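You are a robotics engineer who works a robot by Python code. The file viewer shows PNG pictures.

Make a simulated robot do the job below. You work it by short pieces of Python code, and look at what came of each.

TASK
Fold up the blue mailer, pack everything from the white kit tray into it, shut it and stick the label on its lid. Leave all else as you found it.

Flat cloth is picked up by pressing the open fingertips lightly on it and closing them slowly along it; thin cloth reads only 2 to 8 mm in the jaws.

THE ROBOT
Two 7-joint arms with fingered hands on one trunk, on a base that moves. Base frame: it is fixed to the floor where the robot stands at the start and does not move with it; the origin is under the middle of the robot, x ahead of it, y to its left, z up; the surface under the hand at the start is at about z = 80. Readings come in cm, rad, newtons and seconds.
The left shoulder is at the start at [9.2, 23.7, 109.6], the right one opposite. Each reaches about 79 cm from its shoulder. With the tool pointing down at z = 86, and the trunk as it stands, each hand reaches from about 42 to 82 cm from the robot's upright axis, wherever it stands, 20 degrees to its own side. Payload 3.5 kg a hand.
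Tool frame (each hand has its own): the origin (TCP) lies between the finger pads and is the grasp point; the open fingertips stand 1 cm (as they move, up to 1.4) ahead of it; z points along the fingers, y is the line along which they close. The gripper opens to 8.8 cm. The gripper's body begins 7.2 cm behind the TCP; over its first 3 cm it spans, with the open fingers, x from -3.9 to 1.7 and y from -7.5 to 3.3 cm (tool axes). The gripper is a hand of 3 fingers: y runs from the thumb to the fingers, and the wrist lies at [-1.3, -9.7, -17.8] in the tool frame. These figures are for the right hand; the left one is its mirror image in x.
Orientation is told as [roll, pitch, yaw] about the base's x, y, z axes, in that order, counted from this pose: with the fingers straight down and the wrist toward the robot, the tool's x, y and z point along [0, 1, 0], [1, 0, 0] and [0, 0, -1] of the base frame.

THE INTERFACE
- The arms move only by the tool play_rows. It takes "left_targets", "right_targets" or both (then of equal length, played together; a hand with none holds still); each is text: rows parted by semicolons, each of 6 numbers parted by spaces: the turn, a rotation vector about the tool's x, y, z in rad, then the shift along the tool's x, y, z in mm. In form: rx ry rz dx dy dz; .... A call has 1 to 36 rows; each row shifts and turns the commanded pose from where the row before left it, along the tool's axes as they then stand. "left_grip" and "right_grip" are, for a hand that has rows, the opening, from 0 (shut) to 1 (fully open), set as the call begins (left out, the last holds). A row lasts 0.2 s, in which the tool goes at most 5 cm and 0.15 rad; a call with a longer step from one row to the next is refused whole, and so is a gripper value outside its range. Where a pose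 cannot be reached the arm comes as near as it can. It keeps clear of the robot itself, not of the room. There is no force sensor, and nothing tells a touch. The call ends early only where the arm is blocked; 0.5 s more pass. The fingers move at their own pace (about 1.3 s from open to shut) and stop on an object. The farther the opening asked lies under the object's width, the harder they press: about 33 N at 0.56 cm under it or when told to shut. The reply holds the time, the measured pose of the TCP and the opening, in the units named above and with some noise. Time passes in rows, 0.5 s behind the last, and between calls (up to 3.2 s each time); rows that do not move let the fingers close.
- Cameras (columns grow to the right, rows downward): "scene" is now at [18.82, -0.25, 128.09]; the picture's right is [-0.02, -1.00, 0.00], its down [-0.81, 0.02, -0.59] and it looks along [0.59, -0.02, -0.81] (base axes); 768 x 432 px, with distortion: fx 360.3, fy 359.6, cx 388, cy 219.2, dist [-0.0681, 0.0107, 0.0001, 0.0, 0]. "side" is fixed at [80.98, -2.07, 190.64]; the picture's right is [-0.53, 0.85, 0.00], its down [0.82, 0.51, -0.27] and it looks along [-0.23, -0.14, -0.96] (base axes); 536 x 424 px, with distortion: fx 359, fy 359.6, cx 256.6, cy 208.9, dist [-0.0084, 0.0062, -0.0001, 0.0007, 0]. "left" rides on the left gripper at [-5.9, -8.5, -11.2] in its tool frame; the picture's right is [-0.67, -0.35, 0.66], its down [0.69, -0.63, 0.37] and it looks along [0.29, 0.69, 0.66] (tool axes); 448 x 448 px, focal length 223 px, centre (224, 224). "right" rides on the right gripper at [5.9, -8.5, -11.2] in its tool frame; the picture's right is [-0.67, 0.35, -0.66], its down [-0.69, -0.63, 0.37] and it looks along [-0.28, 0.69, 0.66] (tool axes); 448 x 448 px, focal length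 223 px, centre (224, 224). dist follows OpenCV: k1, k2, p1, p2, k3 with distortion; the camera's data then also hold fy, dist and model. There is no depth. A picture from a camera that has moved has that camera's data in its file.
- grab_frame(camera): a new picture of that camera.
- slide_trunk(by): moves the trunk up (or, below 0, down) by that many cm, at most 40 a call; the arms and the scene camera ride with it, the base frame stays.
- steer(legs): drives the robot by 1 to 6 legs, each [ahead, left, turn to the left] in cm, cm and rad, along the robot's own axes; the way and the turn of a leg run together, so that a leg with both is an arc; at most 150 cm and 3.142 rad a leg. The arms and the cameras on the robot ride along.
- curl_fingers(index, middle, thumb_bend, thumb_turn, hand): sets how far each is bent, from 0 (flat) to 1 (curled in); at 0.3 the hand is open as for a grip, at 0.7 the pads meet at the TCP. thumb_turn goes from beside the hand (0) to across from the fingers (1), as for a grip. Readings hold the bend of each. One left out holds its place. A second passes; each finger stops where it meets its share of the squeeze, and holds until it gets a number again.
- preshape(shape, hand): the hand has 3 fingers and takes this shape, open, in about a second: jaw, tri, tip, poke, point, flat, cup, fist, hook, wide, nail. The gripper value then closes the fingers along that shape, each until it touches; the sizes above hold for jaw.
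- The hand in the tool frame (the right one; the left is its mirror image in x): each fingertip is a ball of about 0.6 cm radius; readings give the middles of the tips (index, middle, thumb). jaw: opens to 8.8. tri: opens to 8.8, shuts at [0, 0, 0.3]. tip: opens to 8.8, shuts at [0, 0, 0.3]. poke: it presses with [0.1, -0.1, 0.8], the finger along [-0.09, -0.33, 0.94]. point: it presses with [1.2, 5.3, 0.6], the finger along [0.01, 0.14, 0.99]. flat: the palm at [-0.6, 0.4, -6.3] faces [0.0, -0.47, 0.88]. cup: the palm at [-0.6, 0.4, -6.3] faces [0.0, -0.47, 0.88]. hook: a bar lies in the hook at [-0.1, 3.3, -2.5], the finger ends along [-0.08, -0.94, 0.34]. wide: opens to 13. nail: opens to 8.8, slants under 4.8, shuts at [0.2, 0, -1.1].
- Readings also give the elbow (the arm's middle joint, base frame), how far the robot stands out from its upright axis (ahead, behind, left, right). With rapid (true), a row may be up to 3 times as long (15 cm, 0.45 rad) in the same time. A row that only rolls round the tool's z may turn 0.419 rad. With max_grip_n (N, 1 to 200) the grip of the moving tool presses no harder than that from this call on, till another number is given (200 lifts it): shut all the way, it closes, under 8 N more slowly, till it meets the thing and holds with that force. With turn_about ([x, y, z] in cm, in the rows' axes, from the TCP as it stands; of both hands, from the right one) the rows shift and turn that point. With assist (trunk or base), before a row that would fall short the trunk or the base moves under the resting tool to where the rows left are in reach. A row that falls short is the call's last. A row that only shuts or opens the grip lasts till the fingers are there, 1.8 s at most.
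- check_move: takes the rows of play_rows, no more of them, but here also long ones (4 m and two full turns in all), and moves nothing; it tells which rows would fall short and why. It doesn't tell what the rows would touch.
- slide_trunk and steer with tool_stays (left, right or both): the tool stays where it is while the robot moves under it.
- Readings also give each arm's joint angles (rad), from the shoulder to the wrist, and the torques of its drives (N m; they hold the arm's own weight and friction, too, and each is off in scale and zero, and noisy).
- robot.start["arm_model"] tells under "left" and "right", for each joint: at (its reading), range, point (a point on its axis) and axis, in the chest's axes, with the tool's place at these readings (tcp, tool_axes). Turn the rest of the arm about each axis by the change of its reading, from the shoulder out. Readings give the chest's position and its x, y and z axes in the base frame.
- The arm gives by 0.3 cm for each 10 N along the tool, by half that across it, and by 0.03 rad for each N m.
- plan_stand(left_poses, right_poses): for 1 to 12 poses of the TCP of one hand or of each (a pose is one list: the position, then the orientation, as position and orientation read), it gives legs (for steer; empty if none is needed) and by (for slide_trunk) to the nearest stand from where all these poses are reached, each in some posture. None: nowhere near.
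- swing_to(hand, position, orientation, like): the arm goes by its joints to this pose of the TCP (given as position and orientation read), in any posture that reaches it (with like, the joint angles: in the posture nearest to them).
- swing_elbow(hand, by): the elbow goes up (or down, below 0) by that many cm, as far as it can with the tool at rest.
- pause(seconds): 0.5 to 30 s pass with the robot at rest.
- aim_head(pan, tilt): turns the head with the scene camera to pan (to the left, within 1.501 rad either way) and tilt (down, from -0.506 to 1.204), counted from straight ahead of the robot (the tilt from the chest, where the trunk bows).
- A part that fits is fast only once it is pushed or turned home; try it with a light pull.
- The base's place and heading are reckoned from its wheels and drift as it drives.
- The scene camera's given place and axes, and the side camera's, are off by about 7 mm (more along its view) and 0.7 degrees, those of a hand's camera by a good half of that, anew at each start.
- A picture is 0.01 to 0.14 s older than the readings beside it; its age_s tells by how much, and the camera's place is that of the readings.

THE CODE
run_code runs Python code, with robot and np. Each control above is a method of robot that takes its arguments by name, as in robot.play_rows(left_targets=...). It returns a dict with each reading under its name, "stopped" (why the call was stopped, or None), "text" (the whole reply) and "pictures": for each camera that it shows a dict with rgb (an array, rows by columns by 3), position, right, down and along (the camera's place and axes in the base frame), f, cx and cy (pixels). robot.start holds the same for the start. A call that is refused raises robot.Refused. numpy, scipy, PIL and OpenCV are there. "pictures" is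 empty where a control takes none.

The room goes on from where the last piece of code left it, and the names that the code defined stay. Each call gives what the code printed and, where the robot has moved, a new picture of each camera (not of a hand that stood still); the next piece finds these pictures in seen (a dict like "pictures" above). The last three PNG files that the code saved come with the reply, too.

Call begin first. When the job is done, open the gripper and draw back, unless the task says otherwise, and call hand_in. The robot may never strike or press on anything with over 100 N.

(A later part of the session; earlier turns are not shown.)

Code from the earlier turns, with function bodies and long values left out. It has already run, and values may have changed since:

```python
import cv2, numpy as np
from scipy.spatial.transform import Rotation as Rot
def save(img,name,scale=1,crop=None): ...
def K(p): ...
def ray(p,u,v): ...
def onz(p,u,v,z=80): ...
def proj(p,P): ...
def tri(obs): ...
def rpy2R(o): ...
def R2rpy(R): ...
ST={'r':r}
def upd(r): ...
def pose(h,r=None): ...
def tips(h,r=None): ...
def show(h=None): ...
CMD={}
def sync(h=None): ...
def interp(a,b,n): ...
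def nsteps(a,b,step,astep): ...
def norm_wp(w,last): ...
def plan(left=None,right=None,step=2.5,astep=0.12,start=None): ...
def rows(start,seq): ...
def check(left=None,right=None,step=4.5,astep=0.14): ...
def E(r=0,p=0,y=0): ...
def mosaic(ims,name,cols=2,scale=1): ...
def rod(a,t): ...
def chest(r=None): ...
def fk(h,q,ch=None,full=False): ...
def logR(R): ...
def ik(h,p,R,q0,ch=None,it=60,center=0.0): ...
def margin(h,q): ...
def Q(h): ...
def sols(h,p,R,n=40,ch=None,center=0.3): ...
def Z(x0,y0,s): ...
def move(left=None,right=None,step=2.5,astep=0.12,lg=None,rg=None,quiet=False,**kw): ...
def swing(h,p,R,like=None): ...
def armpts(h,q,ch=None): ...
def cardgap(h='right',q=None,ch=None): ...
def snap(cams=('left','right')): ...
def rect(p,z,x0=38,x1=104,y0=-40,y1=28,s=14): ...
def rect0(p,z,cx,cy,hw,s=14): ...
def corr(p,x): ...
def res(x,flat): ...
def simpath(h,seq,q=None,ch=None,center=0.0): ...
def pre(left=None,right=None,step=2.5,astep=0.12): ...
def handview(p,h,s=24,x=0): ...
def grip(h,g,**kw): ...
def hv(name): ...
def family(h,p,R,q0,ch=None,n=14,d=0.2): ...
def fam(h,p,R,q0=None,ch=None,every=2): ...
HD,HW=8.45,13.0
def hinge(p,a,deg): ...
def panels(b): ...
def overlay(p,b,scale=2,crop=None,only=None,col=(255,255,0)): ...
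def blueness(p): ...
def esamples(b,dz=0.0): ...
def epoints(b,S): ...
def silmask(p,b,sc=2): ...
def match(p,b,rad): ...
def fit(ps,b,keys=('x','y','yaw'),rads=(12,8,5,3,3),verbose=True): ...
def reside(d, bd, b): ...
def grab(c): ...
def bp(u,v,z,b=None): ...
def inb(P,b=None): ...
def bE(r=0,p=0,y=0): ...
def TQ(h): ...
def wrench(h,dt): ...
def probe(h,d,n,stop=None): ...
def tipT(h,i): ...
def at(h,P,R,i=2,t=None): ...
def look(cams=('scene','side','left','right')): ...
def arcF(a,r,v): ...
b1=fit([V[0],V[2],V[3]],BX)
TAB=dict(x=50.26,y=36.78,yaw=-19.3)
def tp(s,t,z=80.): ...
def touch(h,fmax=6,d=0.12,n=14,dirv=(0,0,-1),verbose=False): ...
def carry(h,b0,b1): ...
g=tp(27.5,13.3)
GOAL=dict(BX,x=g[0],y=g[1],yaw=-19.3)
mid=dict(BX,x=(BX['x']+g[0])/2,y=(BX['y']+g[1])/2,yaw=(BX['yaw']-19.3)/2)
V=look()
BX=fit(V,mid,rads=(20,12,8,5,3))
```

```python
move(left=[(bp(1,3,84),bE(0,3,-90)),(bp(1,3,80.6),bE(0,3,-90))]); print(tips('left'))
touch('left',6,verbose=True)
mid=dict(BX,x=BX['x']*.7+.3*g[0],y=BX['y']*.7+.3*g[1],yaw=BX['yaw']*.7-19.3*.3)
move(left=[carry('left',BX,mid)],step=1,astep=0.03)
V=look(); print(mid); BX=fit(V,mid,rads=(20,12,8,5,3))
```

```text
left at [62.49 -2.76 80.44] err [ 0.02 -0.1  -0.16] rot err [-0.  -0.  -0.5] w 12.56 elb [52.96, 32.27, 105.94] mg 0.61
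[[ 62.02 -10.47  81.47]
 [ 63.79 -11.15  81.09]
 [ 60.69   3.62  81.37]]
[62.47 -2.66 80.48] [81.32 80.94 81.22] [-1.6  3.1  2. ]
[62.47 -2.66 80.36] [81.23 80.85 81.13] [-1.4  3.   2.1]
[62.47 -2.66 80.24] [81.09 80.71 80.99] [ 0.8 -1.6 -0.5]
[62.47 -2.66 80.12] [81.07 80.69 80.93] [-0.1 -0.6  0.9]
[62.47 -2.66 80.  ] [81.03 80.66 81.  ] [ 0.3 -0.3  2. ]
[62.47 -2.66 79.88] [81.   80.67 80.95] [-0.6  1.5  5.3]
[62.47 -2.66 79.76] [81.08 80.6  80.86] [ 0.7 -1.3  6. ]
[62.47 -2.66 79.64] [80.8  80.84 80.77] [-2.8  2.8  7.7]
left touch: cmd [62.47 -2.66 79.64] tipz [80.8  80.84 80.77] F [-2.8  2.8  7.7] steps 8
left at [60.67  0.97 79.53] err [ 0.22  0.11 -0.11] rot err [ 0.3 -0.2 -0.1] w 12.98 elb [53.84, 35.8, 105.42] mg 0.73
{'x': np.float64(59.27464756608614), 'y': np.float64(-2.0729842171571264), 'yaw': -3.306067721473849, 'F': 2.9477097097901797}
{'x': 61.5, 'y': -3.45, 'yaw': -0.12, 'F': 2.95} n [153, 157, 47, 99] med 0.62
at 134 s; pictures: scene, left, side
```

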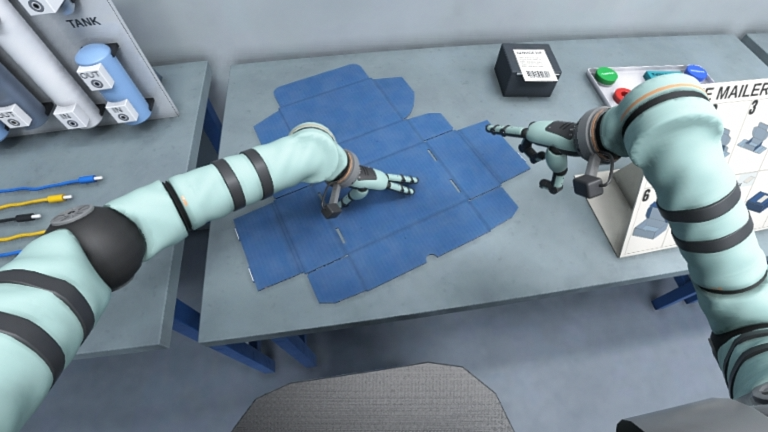

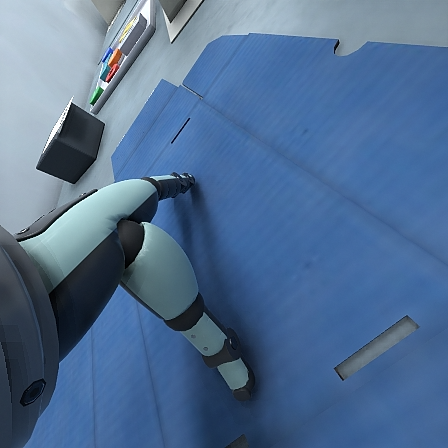

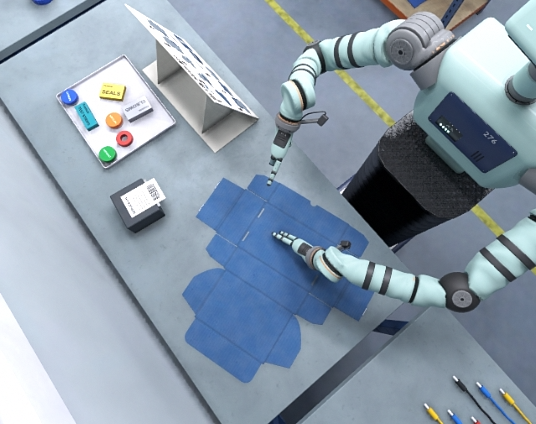

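```python
print(ST['r']['left_fingertips'],ST['r']['left_bend'])
for it in range(4):
    f=(0.35,0.5,0.7,1.0)[it]
    mid=dict(BX,**{k:BX[k]+f*(GOAL[k]-BX[k]) for k in('x','y','yaw')})
    move(left=[carry('left',BX,mid)],step=1,astep=0.03,quiet=True)
    V=look(); print('want',{k:round(float(mid[k]),1) for k in('x','y','yaw')},ST['r']['left_fingertips']); BX=fit(V,mid,rads=(20,12,8,5,3))
```

```text
[[-0.87, 7.96, -1.78], [0.92, 9.53, -2.44], [1.73, -6.38, -0.88]] [0.01, 0.0, 0.09, 1.0]
want {'x': 58.8, 'y': 0.0, 'yaw': -6.8} [[-0.9, 7.75, -1.76], [0.92, 9.53, -2.44], [1.62, -6.45, -0.9]]
{'x': 60.38, 'y': -1.17, 'yaw': -1.04, 'F': 2.95} n [155, 155, 47, 113] med 0.61
want {'x': 57.1, 'y': 2.6, 'yaw': -10.2} [[-0.92, 7.64, -1.46], [0.92, 9.53, -2.44], [2.69, -5.93, -0.98]]
{'x': 58.94, 'y': 0.73, 'yaw': -4.39, 'F': 2.95} n [153, 154, 49, 113] med 0.67
want {'x': 55.3, 'y': 4.7, 'yaw': -14.8} [[-0.92, 7.64, -1.46], [0.92, 9.53, -2.44], [2.32, -6.11, -0.96]]
{'x': 58.36, 'y': 1.38, 'yaw': -4.66, 'F': 2.95} n [157, 155, 54, 114] med 0.65
want {'x': 53.7, 'y': 6.4, 'yaw': -19.3} [[-0.89, 7.73, -1.59], [0.92, 9.53, -2.44], [2.77, -5.77, -0.92]]
{'x': 58.03, 'y': 2.34, 'yaw': -5.63, 'F': 2.95} n [157, 152, 42, 110] med 0.6
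at 141 s; pictures: scene, left, side
```

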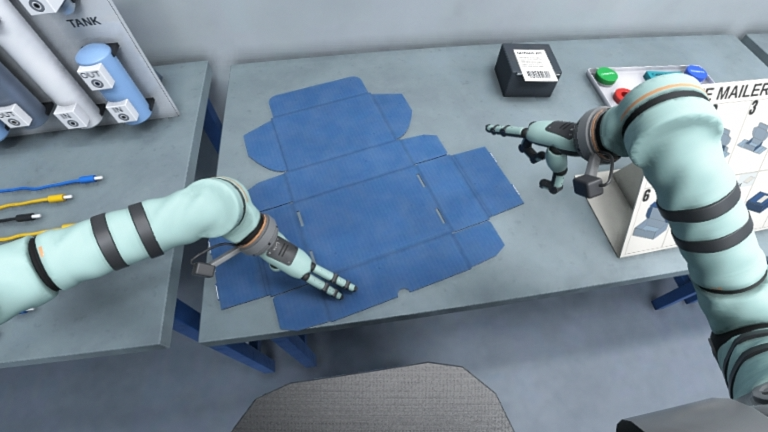

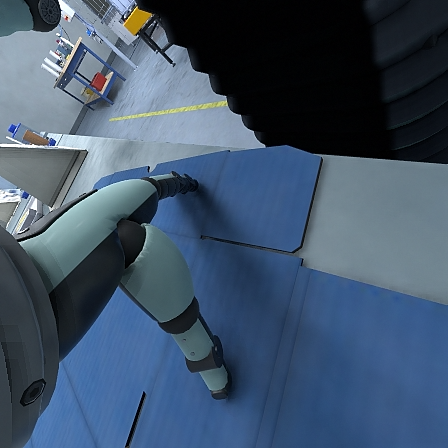

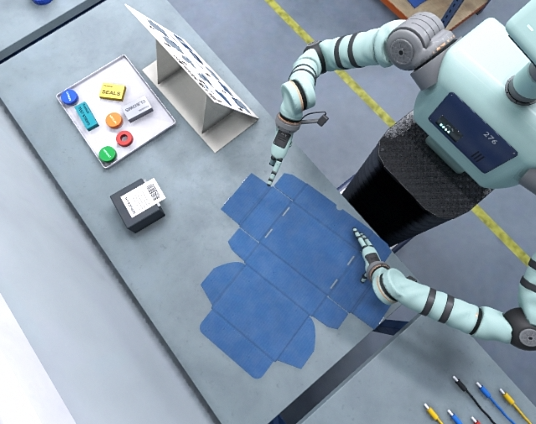

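```python
move(left=[CMD['left'][0]+[0,0,7],(bp(5,17,92),bE(0,0,-35))],right=[CMD['right'][0]+[0,0,1],(bp(5,-15,94),bE(0,0,25))],step=3.5)
upd(robot.preshape(shape='point',hand='left'));upd(robot.preshape(shape='point',hand='right'));upd(robot.pause(seconds=1))
print(ST['r']['left_fingertips'],ST['r']['right_fingertips'])
V=look(); BX=fit(V,BX)
WL=[at('left',bp(17,15.4,84),bE(0,0,-30),0)];WR=[at('right',bp(17,-15.4,84),bE(0,0,10),0)]
pre(left=WL,right=WR); move(left=WL,right=WR); show()
```

```text
left at [64.9  18.7  91.66] err [ 0.22 -0.06 -0.34] rot err [-0.1 -0.1 -0.3] w 12.66 elb [54.34, 54.75, 110.62] mg 0.48
right at [ 61.67 -13.21  93.83] err [ 0.13 -0.13 -0.17] rot err [-0.2  0.3 -0.2] w 9.99 elb [26.68, -19.76, 99.92] mg 0.84
[[-1.05, 4.98, 0.21], [0.84, -0.64, -4.76], [-1.56, 2.63, -2.3]] [[1.12, 4.89, 0.21], [-0.79, -0.51, -4.77], [1.5, 2.64, -2.31]]
{'x': 58.32, 'y': 2.51, 'yaw': -5.91, 'F': 2.95} n [160, 144, 80, 82] med 0.85
pre left maxerr 0.00 min margin 0.54 card 57.2 qend [ 0.91  0.83 -1.06  1.6   0.98 -1.07  1.06]
pre right maxerr 0.00 min margin 0.76 card 14.0 qend [ 0.77  0.36 -0.25  1.16  0.93 -1.29  0.24]
left at [73.63 19.96 83.9 ] err [ 0.24  0.11 -0.31] rot err [-0.  -0.1  0.2] w 0.02 elb [54.11, 52.06, 107.58] mg 0.92
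right at [ 68.55 -15.98  84.4 ] err [-0.29  0.05  0.19] rot err [-0.1  0.2  0.3] w 0.01 elb [30.64, -16.07, 99.86] mg 0.77
left pos [73.63 19.96 83.9 ] rpy [  0.1  -0.1 -35.8] w 0.02 point [0.28, 1.0, 0.99, 0.87] 
   q [0.902, 0.833, -1.047, 1.597, 0.974, -1.058, 1.056] elb [54.11, 52.06, 107.58] 
   tips [[77.06, 16.2, 83.7], [73.59, 21.02, 88.66], [74.85, 17.16, 86.2]]
right pos [ 68.55 -15.98  84.4 ] rpy [-0.1  0.2  4.4] w 0.01 point [0.29, 1.0, 0.99, 0.87] 
   q [0.764, 0.37, -0.267, 1.182, 0.944, -1.3, 0.262] elb [30.64, -16.07, 99.86] 
   tips [[73.34, -14.49, 84.17], [68.12, -16.8, 89.17], [71.07, -14.28, 86.7]]
t 152.0 base [15.3, 21.87, -0.332] chest [15.44, 21.86, 120.07]
at 152 s; pictures: scene, right, left, side
```

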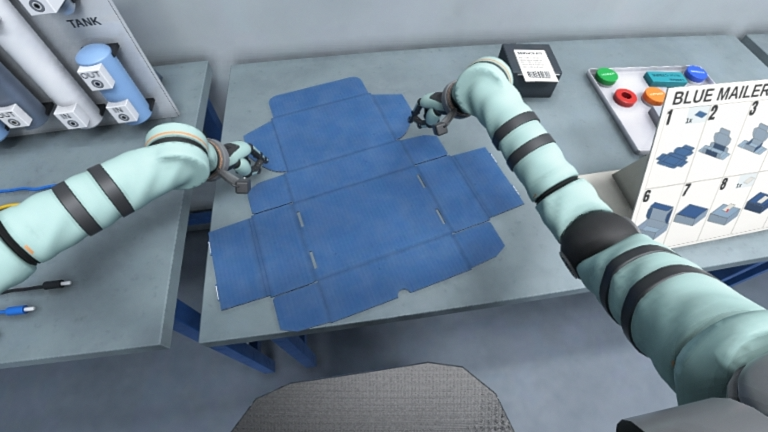

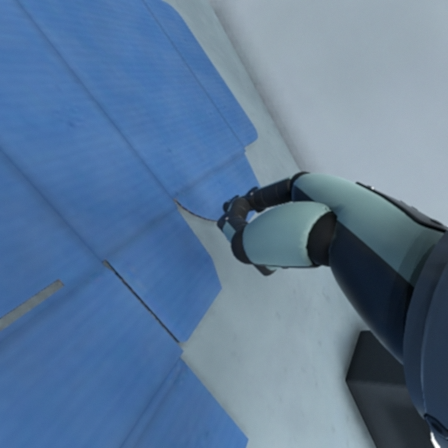

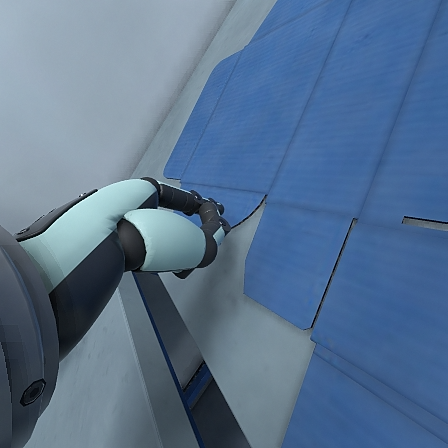

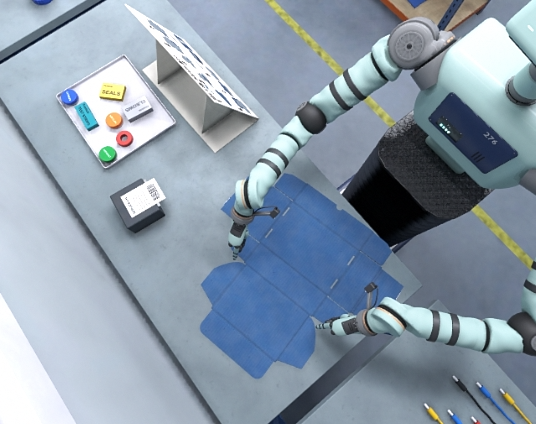

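```python
def servo(h,P,i,R=None,n=2):
    # bring fingertip i to P, taking out the small standing error of the arm
    R=CMD[h][1] if R is None else R
    move(**{h:[at(h,P,R,i)]},quiet=True)
    for k in range(n-1):
        e=np.array(P)-tips(h)[i]
        if np.linalg.norm(e)>0.12: move(**{h:[CMD[h][0]+e]},quiet=True)
servo('left',bp(16.7,15.0,81.3),0); servo('right',bp(16.7,-15.0,81.3),0)
print(inb(tips('left')[0]),inb(tips('right')[0]))
move(left=[CMD['left'][0]+[0,0,80.55-tips('left')[0,2]]],right=[CMD['right'][0]+[0,0,80.55-tips('right')[0,2]]])
print(inb(tips('left')[0]),inb(tips('right')[0]))
G2=dict(GOAL,x=GOAL['x']-0.4,y=GOAL['y']+0.15)
def bl(b0,b1,f): return dict(b0,**{k:b0[k]+f*(b1[k]-b0[k]) for k in('x','y','yaw')})
move(left=[carry('left',BX,bl(BX,G2,f)) for f in(.5,1)],right=[carry('right',BX,bl(BX,G2,f)) for f in(.5,1)],step=0.7,astep=0.02)
V=look(); BX=fit(V,GOAL,rads=(20,12,8,5,3))
print(inb(tips('left')[0]),inb(tips('right')[0]))
```

```text
[16.65 14.88 81.35] [ 16.69 -15.04  81.39]
left at [72.92 19.43 80.63] err [ 0.2  -0.11 -0.18] rot err [-0.1 -0.2  0.2] w 0.02 elb [53.1, 51.3, 105.72] mg 0.98
right at [ 68.68 -15.69  80.74] err [ 0.1  -0.09  0.07] rot err [-0.1  0.2 -0.1] w 0.01 elb [30.2, -15.17, 99.23] mg 0.74
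[16.58 14.95 80.43] [ 16.81 -15.09  80.51]
left at [71.5  19.75 80.75] err [ 0.22 -0.06 -0.06] rot err [-0.1 -0.2 -0.3] w 0.02 elb [53.73, 52.67, 107.44] mg 0.96
right at [ 59.16 -13.47  80.76] err [ 0.04 -0.06  0.09] rot err [-0.  -0.1 -0.1] w 0.01 elb [20.85, -13.43, 92.99] mg 0.72
{'x': 56.11, 'y': 3.42, 'yaw': -9.76, 'F': 2.95} n [134, 137, 49, 33] med 0.79
[15.8  14.4  80.81] [ 11.06 -15.    80.79]
at 159 s; pictures: scene, right, left, side
```

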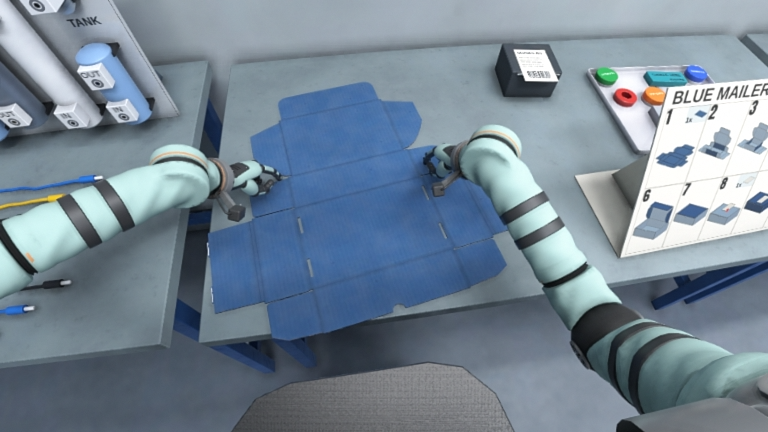

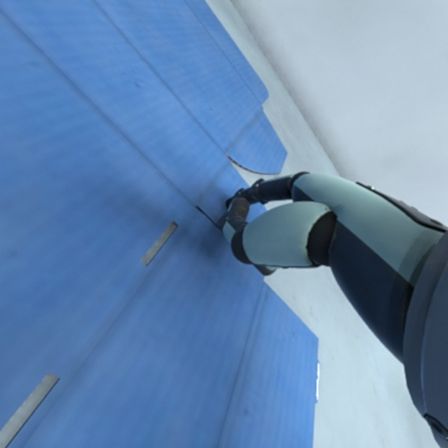

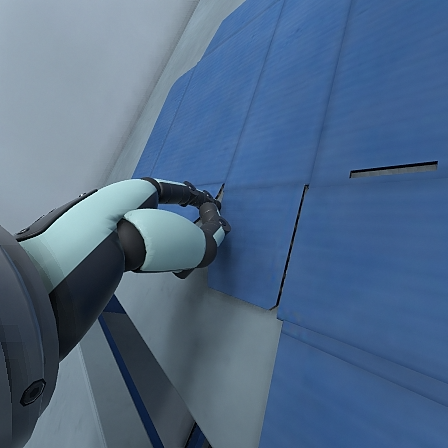

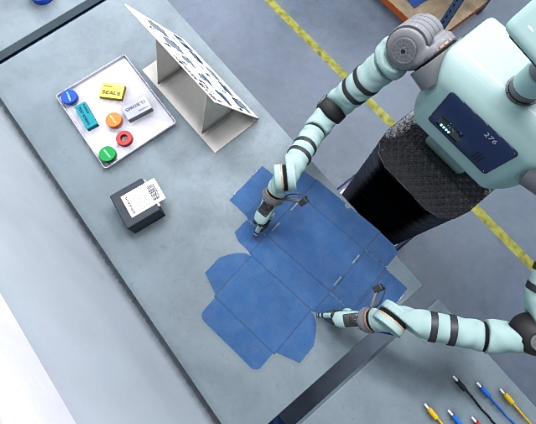

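```python
move(left=[CMD['left'][0]+[0,0,10]],right=[CMD['right'][0]+[0,0,7]],step=3.5)
upd(robot.preshape(shape='jaw',hand='right')); upd(robot.preshape(shape='nail',hand='left'))
move(left=[None],right=[None],lg=0.54,rg=0.6,quiet=True)
upd(robot.curl_fingers(index=0.0,hand='left'))
V=look(); BX=fit(V,BX)
TH={'left':np.array([-0.03,-3.05,-1.12]),'right':np.array([0.03,-3.05,-1.12])}
WL=[at('left',bp(-17.5,11,92),bE(0,-10,0),t=TH['left']),at('left',bp(-17.5,11,83),bE(0,-15,0),t=TH['left'])];WR=[(bp(2,-3,88),bE(0,0,75)),(bp(2,-3,82),bE(0,0,75))]
pre(left=WL,right=WR); check(left=WL,right=WR)
```

```text
left at [71.35 19.79 90.6 ] err [ 0.07 -0.02 -0.21] rot err [-0.1  0.  -0.1] w 0.02 elb [54.47, 54.53, 112.46] mg 0.75
right at [ 59.09 -13.4   87.55] err [-0.03  0.01 -0.12] rot err [-0.  -0.  -0.1] w 0.01 elb [22.68, -13.73, 94.01] mg 0.71
{'x': 56.25, 'y': 3.4, 'yaw': -9.76, 'F': 2.95} n [148, 134, 82, 55] med 0.76
pre left maxerr 0.04 min margin 0.00 card 45.4 qend [ 0.48  0.38 -1.44  2.19  0.49 -2.53  2.56]
pre right maxerr 0.00 min margin 0.70 card 16.5 qend [ 0.58  0.29 -0.37  1.49  1.51 -1.71 -0.4 ]
every row is in reach
left fingertips at the last pose, as now bent (base frame): [[50.2, 14.7, 85.4], [43.1, 17.7, 86.3], [41.0, 17.2, 82.8]]
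right fingertips at the last pose, as now bent (base frame): [[58.6, 3.2, 81.7], [59.9, 2.7, 81.7], [56.3, -2.9, 81.7]]
at 165 s; pictures: scene, right, left, side
```

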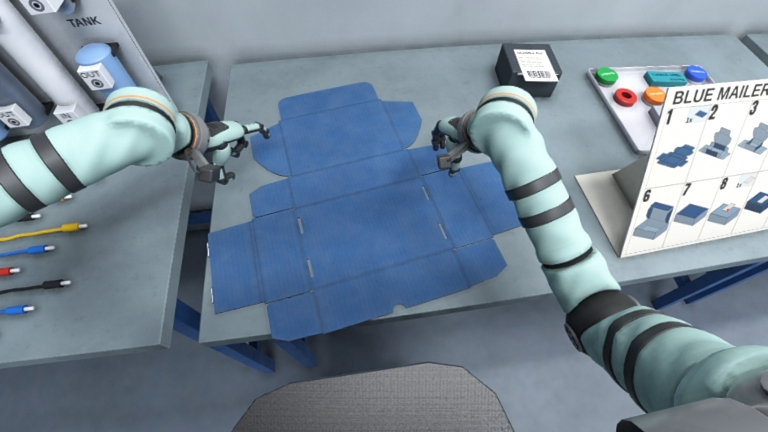

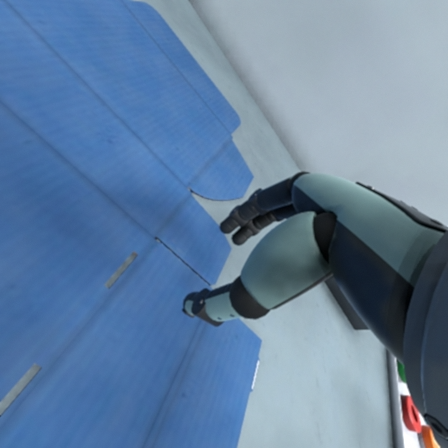

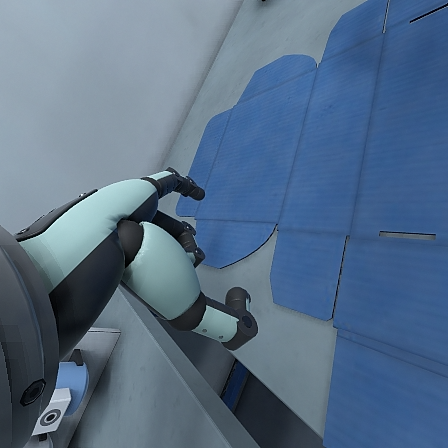

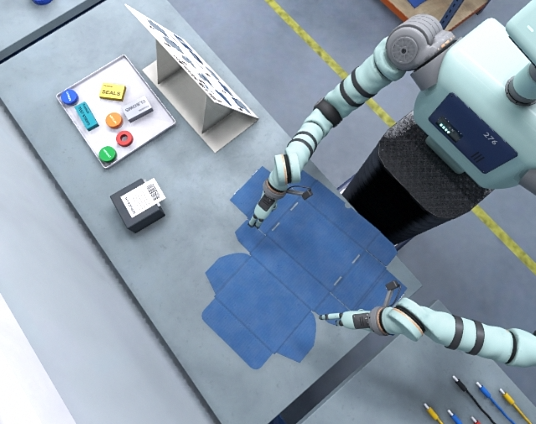

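```python
upd(robot.steer(legs=[[-6,0,0]])); sync()
def reloc(keys=('x','y','yaw')):
    global BX
    V=look(); b1=fit([V[0],V[2],V[3]],BX,keys); bd=fit([V[1]],b1); reside(V[1],bd,b1); BX=b1; return V
V=reloc()
WL=[at('left',bp(-18,11,92),bE(0,-10,-15),t=TH['left']),at('left',bp(-18,11,83),bE(0,-15,-15),t=TH['left'])];WR=[(bp(2,-3,88),bE(0,0,75)),(bp(2,-3,82),bE(0,0,75))]
pre(left=WL,right=WR); move(left=WL,right=WR)
touch('right',8); show('left')
l=grab('left'); save(overlay(l,BX,2),'a.png'); save(rect(l,80.0,30,60,0,35,24),'b.png')
```

```text
{'x': 56.08, 'y': 3.49, 'yaw': -9.85, 'F': 2.95} n [143, 87, 76] med 0.89
{'x': 56.01, 'y': 3.36, 'yaw': -9.63, 'F': 2.95} n [150] med 0.39
pre left maxerr 0.00 min margin 0.15 card 48.0 qend [ 0.77  0.54 -1.51  2.16  0.45 -2.03  2.3 ]
pre right maxerr 0.00 min margin 0.64 card 19.6 qend [ 0.77  0.24 -0.33  1.13  1.51 -1.64 -0.58]
left at [43.14 16.13 82.58] err [-0.03  0.05 -0.13] rot err [ 0.  -0.  -0.1] w 9.7 elb [43.33, 49.04, 99.25] mg 0.35
right at [57.69  0.05 82.07] err [ 0.16 -0.14  0.07] rot err [ 0.1  0.2 -0. ] w 5.29 elb [25.71, -10.41, 99.04] mg 0.64
right touch: cmd [57.53  0.19 80.92] tipz [80.77 80.78 80.9 ] F [-4.7 -1.  10.9] steps 9
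left pos [43.1 16.2 82.7] rpy [  0.1 -15.  -24.9] w 9.7 fingers [0.0, 0.93, 0.38, 1.0] 
   q [0.747, 0.546, -1.494, 2.166, 0.431, -2.019, 2.272] elb [43.33, 49.04, 99.25] 
   tips [[49.27, 12.23, 86.72], [42.25, 17.44, 86.52], [40.02, 17.48, 82.92]]
t 174.8 base [9.61, 23.87, -0.326] chest [9.32, 23.89, 120.17]
at 175 s; pictures: scene, right, left, side, a.png, b.png
```

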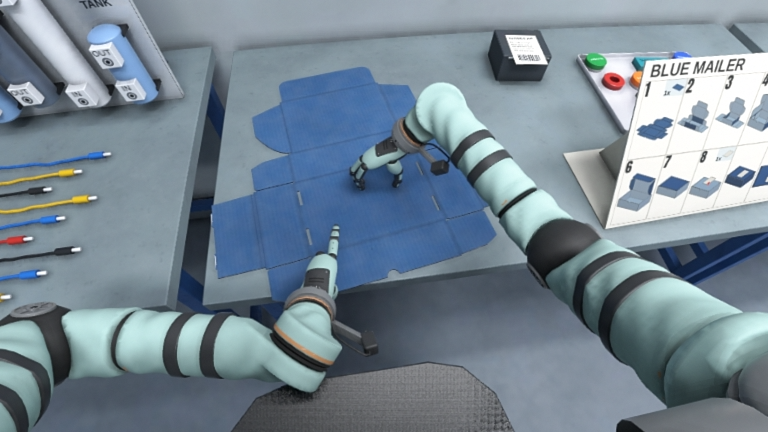

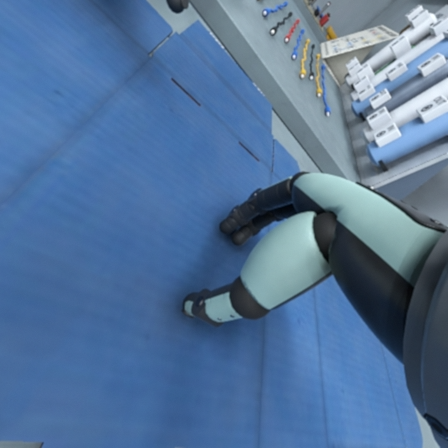

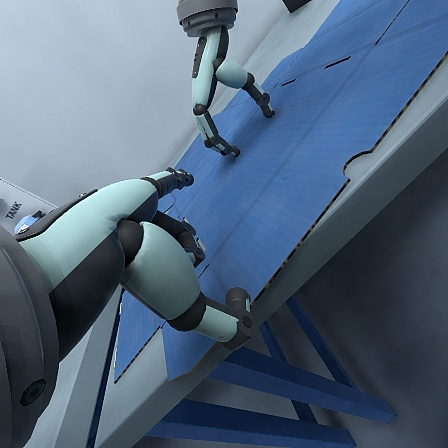

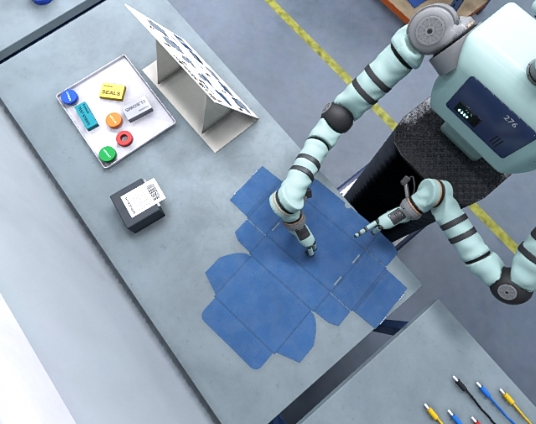

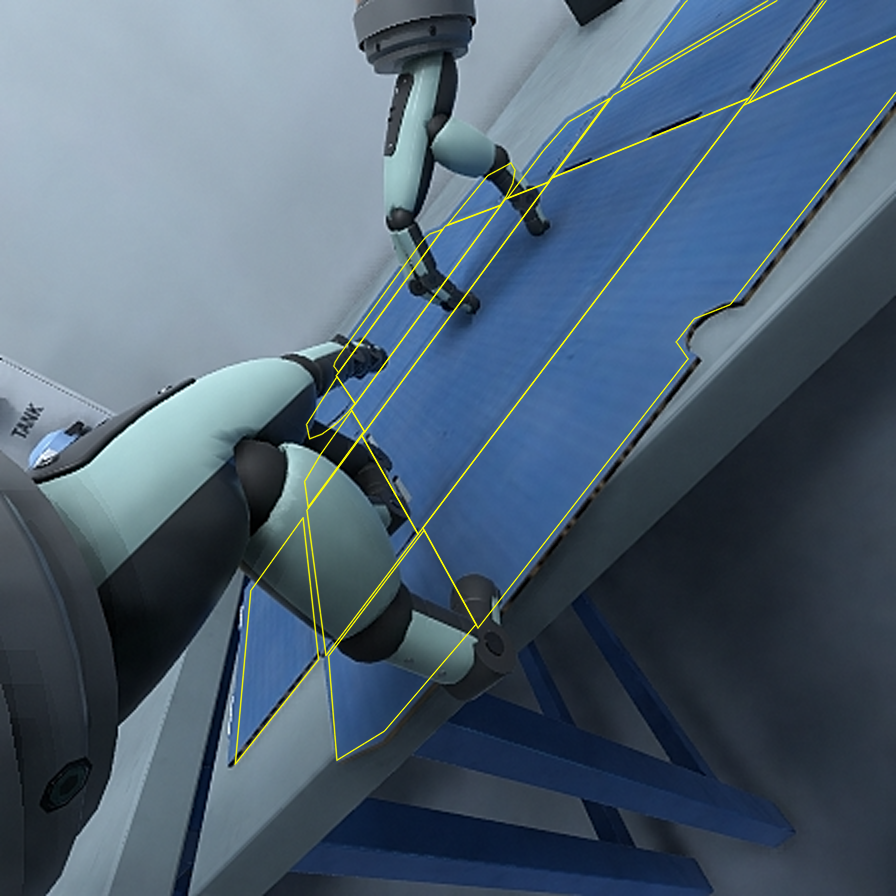

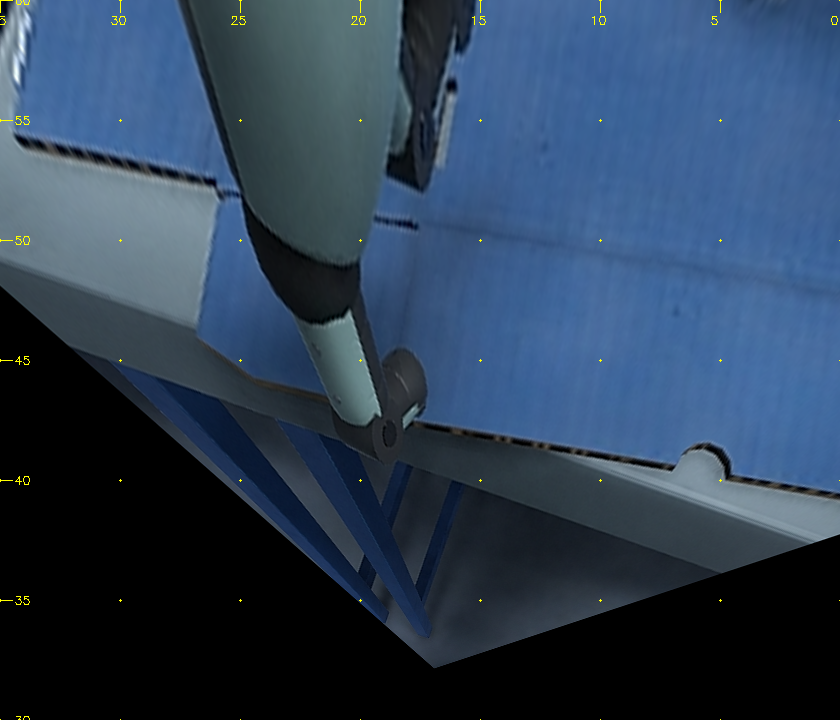

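```python
Rl=CMD['left'][1]
move(left=[at('left',[41.0,18.2,82],Rl),at('left',[41.0,18.2,79.2],Rl)],step=1.5)
tl=TQ('left')
servo('left',[42.4,17.9,79.2],2); print(tips('left')[2],wrench('left',TQ('left')-tl))
ims=[overlay(grab('left'),None,2,(120,180,380,420))]
for d in ([0.05,0,0.7],[0.35,-0.05,0.7],[0.6,-0.1,0.6]):
    move(left=[CMD['left'][0]+d],step=0.4,quiet=True); print(inb(tips('left')[2]),tipT('left',2),wrench('left',TQ('left')-tl))
    ims.append(overlay(grab('left'),None,2,(120,180,380,420)))
mosaic(ims,'a.png',2)
```

```text
left at [44.11 17.03 79.14] err [0.03 0.1  0.17] rot err [ 0.  -0.  -0.1] w 9.7 elb [43.5, 49.51, 99.58] mg 0.44
[42.44 17.98 79.18] [-3.96  1.32  0.08]
[-15.96  12.05  79.69] [-0.1  -3.22 -1.01] [-2.06 -0.87 -3.84]
[-15.94  12.05  80.44] [-0.09 -3.36 -1.04] [-6.13  0.59 -4.86]
[-15.95  12.01  80.66] [-0.27 -3.64 -0.91] [-12.37   4.64  -6.63]
at 180 s; pictures: scene, right, left, side, a.png
```

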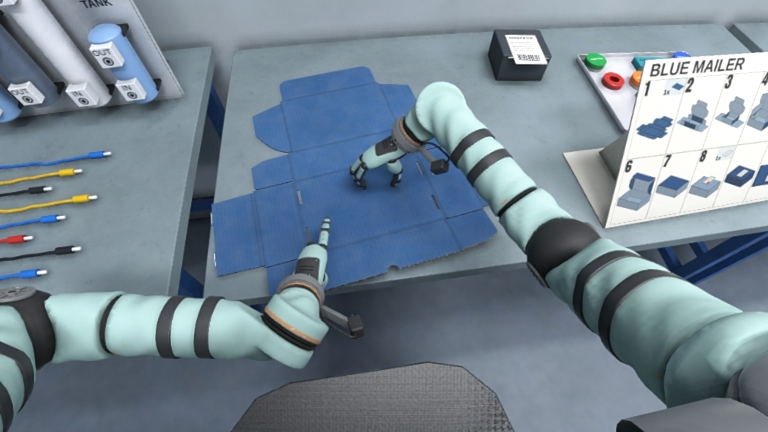

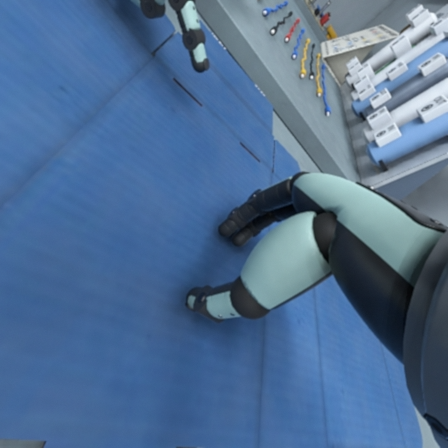

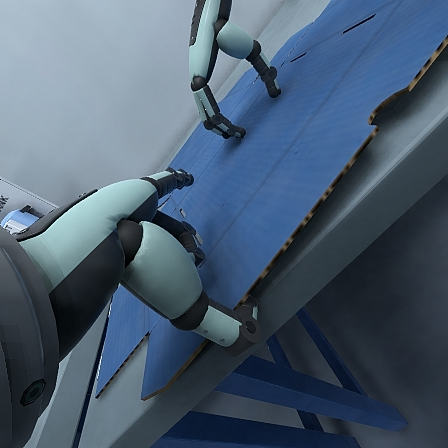

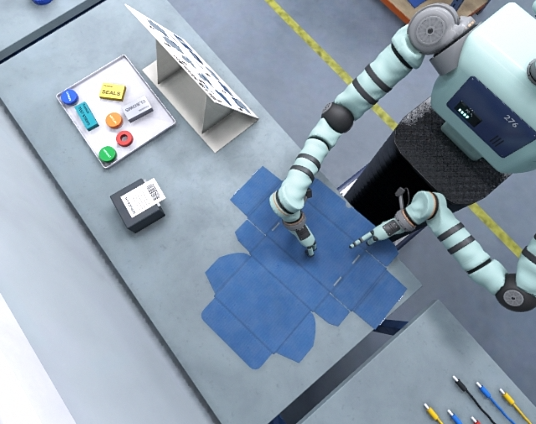

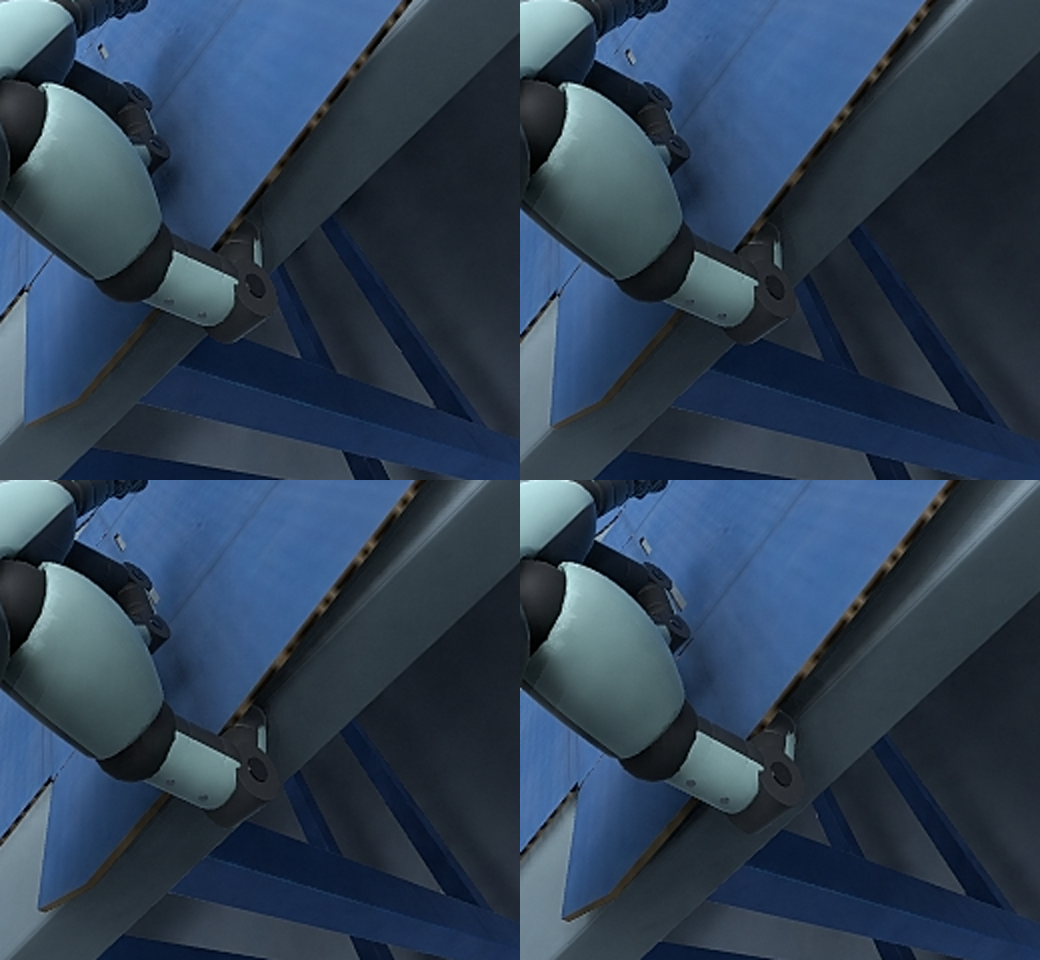

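```python
move(left=[CMD['left'][0]+[-0.1,0,0.7]],step=0.4,quiet=True); print(inb(tips('left')[2]),tipT('left',2),wrench('left',TQ('left')-tl))
def arcF(a,r,v,off=0.75):
    a=np.radians(a); return bp(-HD-r*np.cos(a)-off*np.sin(a),v,80.15+r*np.sin(a)-off*np.cos(a))
ims=[overlay(grab('left'),None,1)]
for a in (25,35,45):
    move(left=[at('left',arcF(a,6.4,11.5),Rl,t=TH['left'])],step=0.6,quiet=True); print(a,inb(tips('left')[2]),tipT('left',2),wrench('left',TQ('left')-tl))
    ims.append(overlay(grab('left'),None,1))
mosaic(ims,'a.png',2)
```

```text
[-15.07  12.03  81.54] [-0.05 -3.24 -0.97] [-1.11  1.71 -4.08]
25 [-14.69  12.01  81.94] [ 0.11 -3.16 -0.99] [-3.02  1.94 -5.24]
35 [-14.3   11.81  82.81] [ 0.11 -3.16 -0.99] [-5.17  3.73 -5.09]
45 [-13.82  11.79  83.75] [ 0.07 -3.25 -0.98] [-5.36  2.66 -5.7 ]
at 182 s; pictures: scene, left, side, a.png
```

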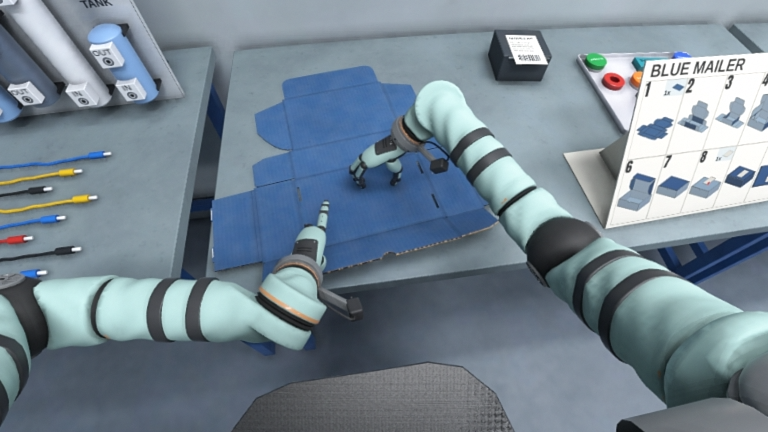

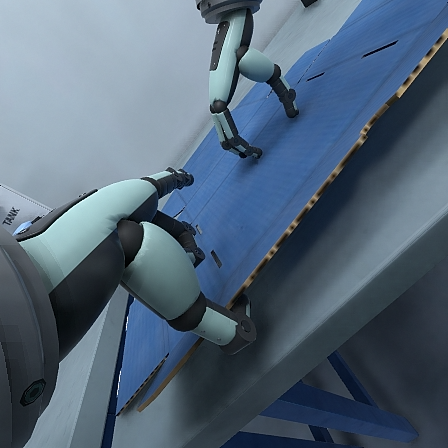

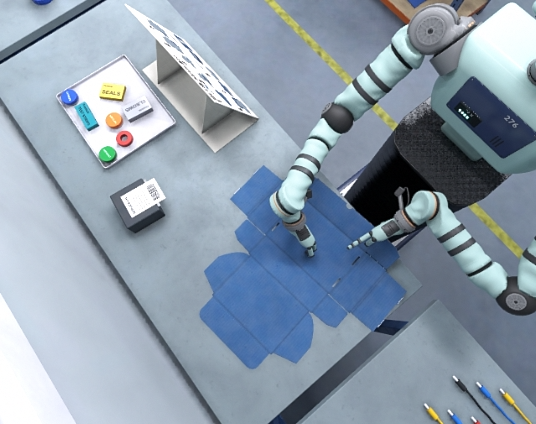

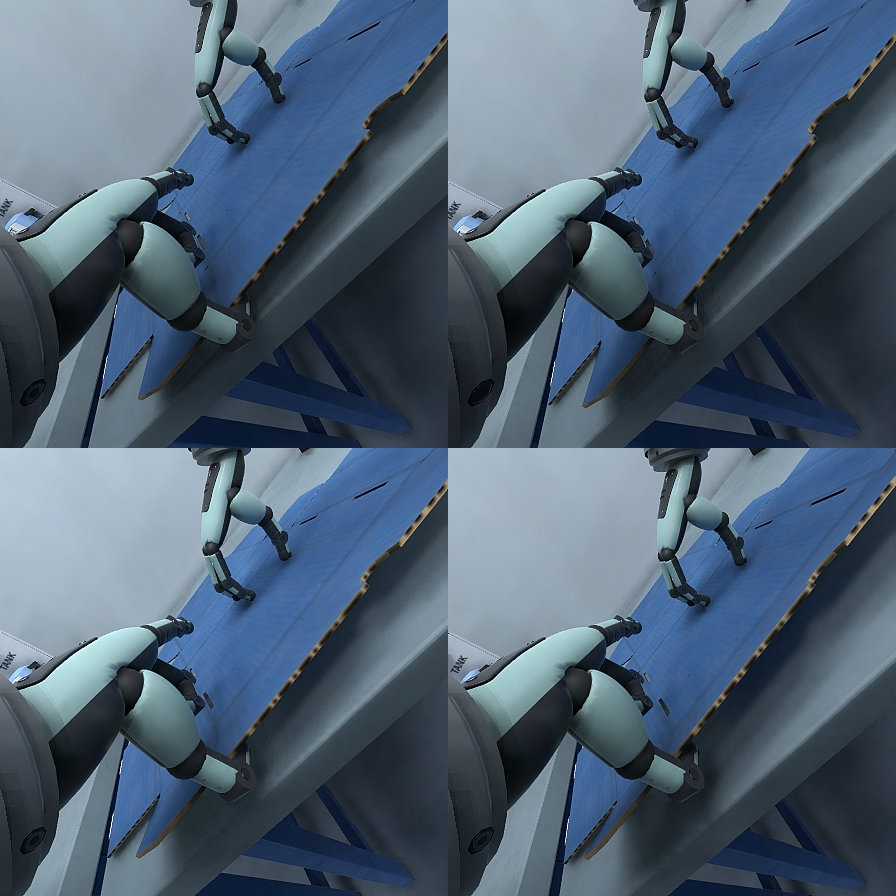

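```python
V=look(); b=fit(V,dict(BX,F=35,pitch=3,z=80.5),('x','y','yaw','F','pitch','z','roll','B','Sl','Sr'),(8,5,3,3))
save(overlay(V[0],b,4,(190,50,530,330)),'a.png'); save(overlay(V[3],b,2),'b.png'); show('right')
```

```text
{'x': 56.49, 'y': 3.52, 'yaw': -11.05, 'F': 28.81, 'pitch': 2.56, 'z': 80.78, 'roll': -0.04, 'B': 2.77, 'Sl': 0.06, 'Sr': 0.47} n [122, 156, 87, 37] med 0.25
right pos [57.83  0.27 81.43] rpy [-0.1  0.2 65.1] w 4.74 jaw [0.49, 0.47, 0.5, 1.0] 
   q [0.784, 0.232, -0.328, 1.101, 1.496, -1.627, -0.607] elb [26.0, -10.14, 99.15] 
   tips [[58.68, 3.07, 81.15], [59.94, 2.72, 81.13], [56.62, -2.46, 81.17]]
t 182.3 base [9.61, 23.87, -0.326] chest [9.41, 24.11, 120.11]
at 182 s; pictures: a.png, b.png
```

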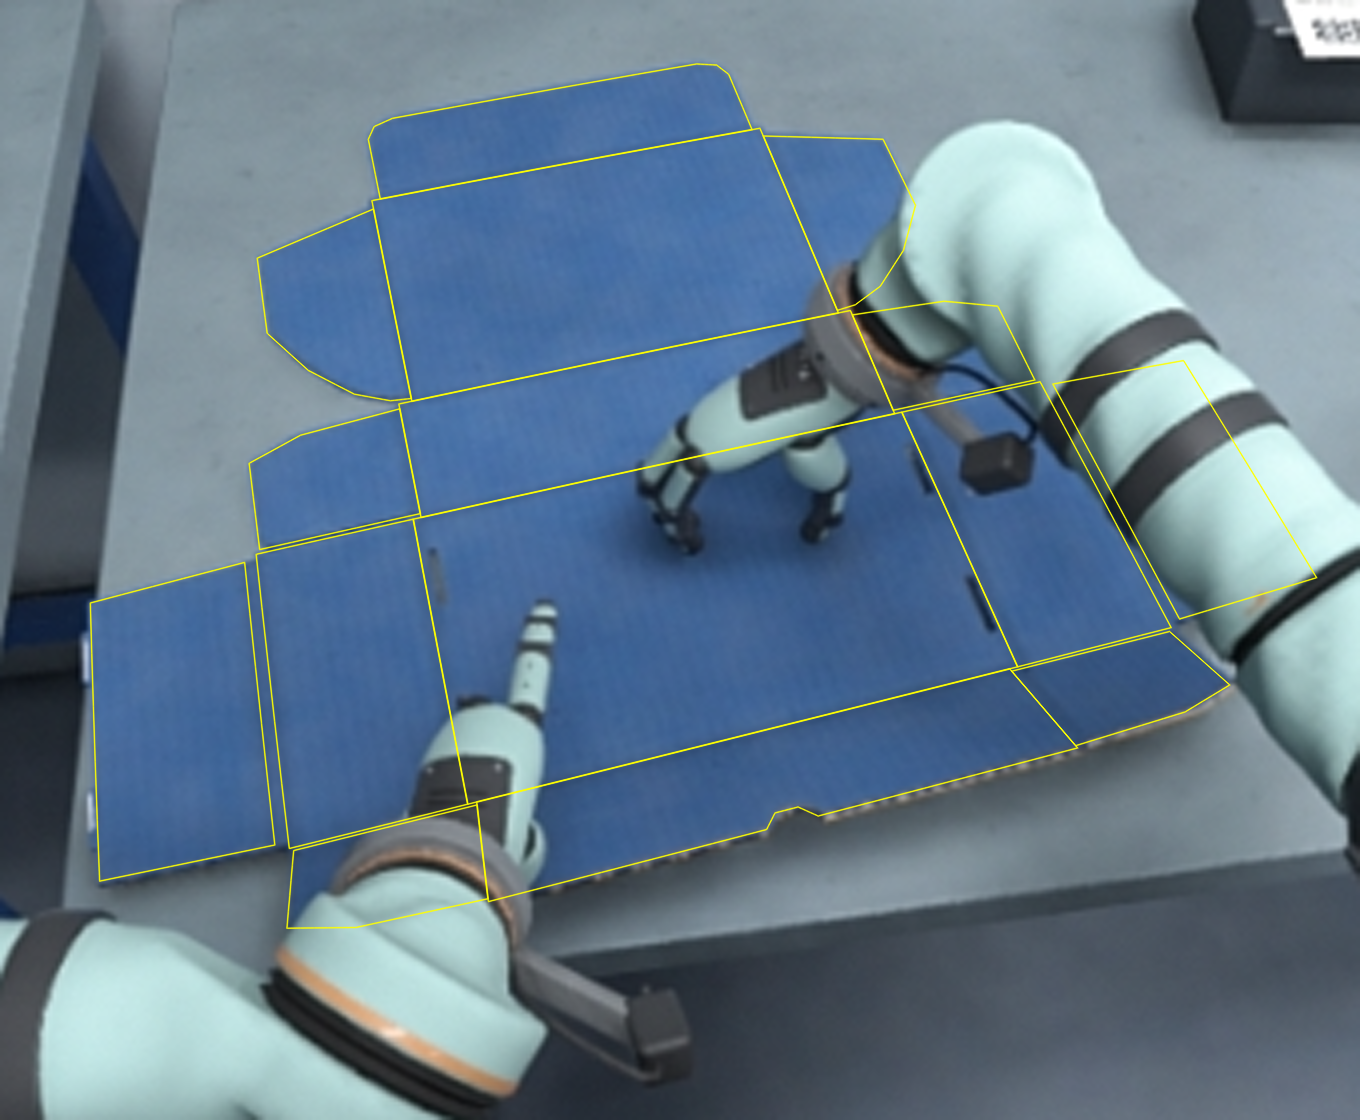

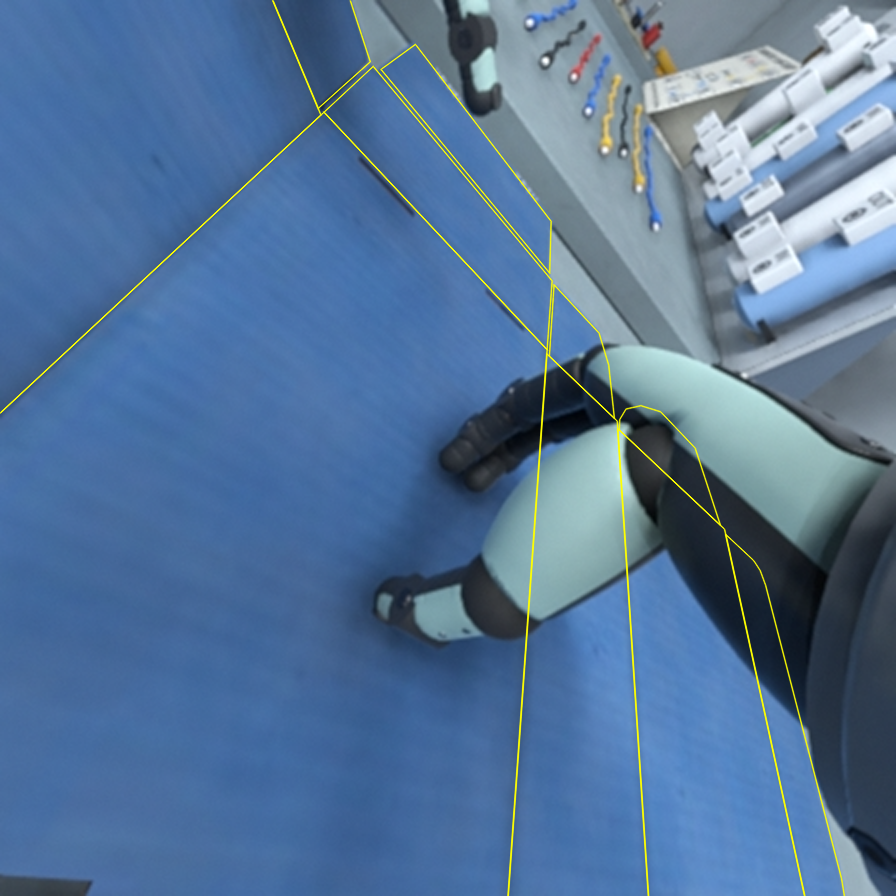

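```python
move(right=[CMD['right'][0]+[0,0,-0.25]])
BX=dict(b,z=80.15,pitch=0,roll=0,B=0,Sl=0,Sr=0)
Rl=bE(0,-15,0)
move(left=[at('left',arcF(46,6.9,7),Rl,t=TH['left'])],step=0.8,quiet=True)
tr=TQ('right')
for a in (55,70,85,95):
    move(left=[at('left',arcF(a-5,6.9,7),Rl,t=TH['left']),at('left',arcF(a,6.9,7),Rl,t=TH['left'])],step=0.6,quiet=True); print(a,inb(tips('left')[2]),tipT('left',2),wrench('left',TQ('left')-tl),'R',wrench('right',TQ('right')-tr),tips('right')[:,2])
V=look(); b=fit(V,dict(BX,F=90),('x','y','yaw','F'),(8,5,3,3))
save(overlay(V[0],b,4,(190,50,530,330)),'a.png')
```

```text
right at [57.87  0.07 81.47] err [ 0.34 -0.12  0.8 ] rot err [-0.  -0.1 -0.1] w 4.73 elb [26.23, -10.32, 98.93] mg 0.63
55 [-13.23   7.4   84.94] [ 0.2  -3.29 -1.  ] [-5.12  7.73 -3.1 ] R [ 1.14 -0.83 -0.46] [80.9  80.97 80.97]
70 [-11.56   7.28  86.06] [ 0.1  -3.17 -0.99] [-5.17  5.55 -4.68] R [-0.41 -0.53 -0.08] [80.89 80.96 80.96]
85 [-10.05   7.28  86.69] [ 0.1  -3.17 -0.99] [-7.62  7.77 -2.18] R [ 0.2  -0.46 -0.54] [80.78 80.85 80.85]
95 [-8.85  7.15 86.91] [-0.01 -3.25 -1.  ] [-7.99  8.17 -0.47] R [-0.88 -1.    0.21] [80.78 80.86 80.85]
{'x': 56.34, 'y': 3.45, 'yaw': -10.59, 'F': 94.79, 'pitch': 0, 'z': 80.15, 'roll': 0, 'B': 0, 'Sl': 0, 'Sr': 0} n [114, 152, 116, 41] med 0.84
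at 189 s; pictures: scene, left, side, a.png
```

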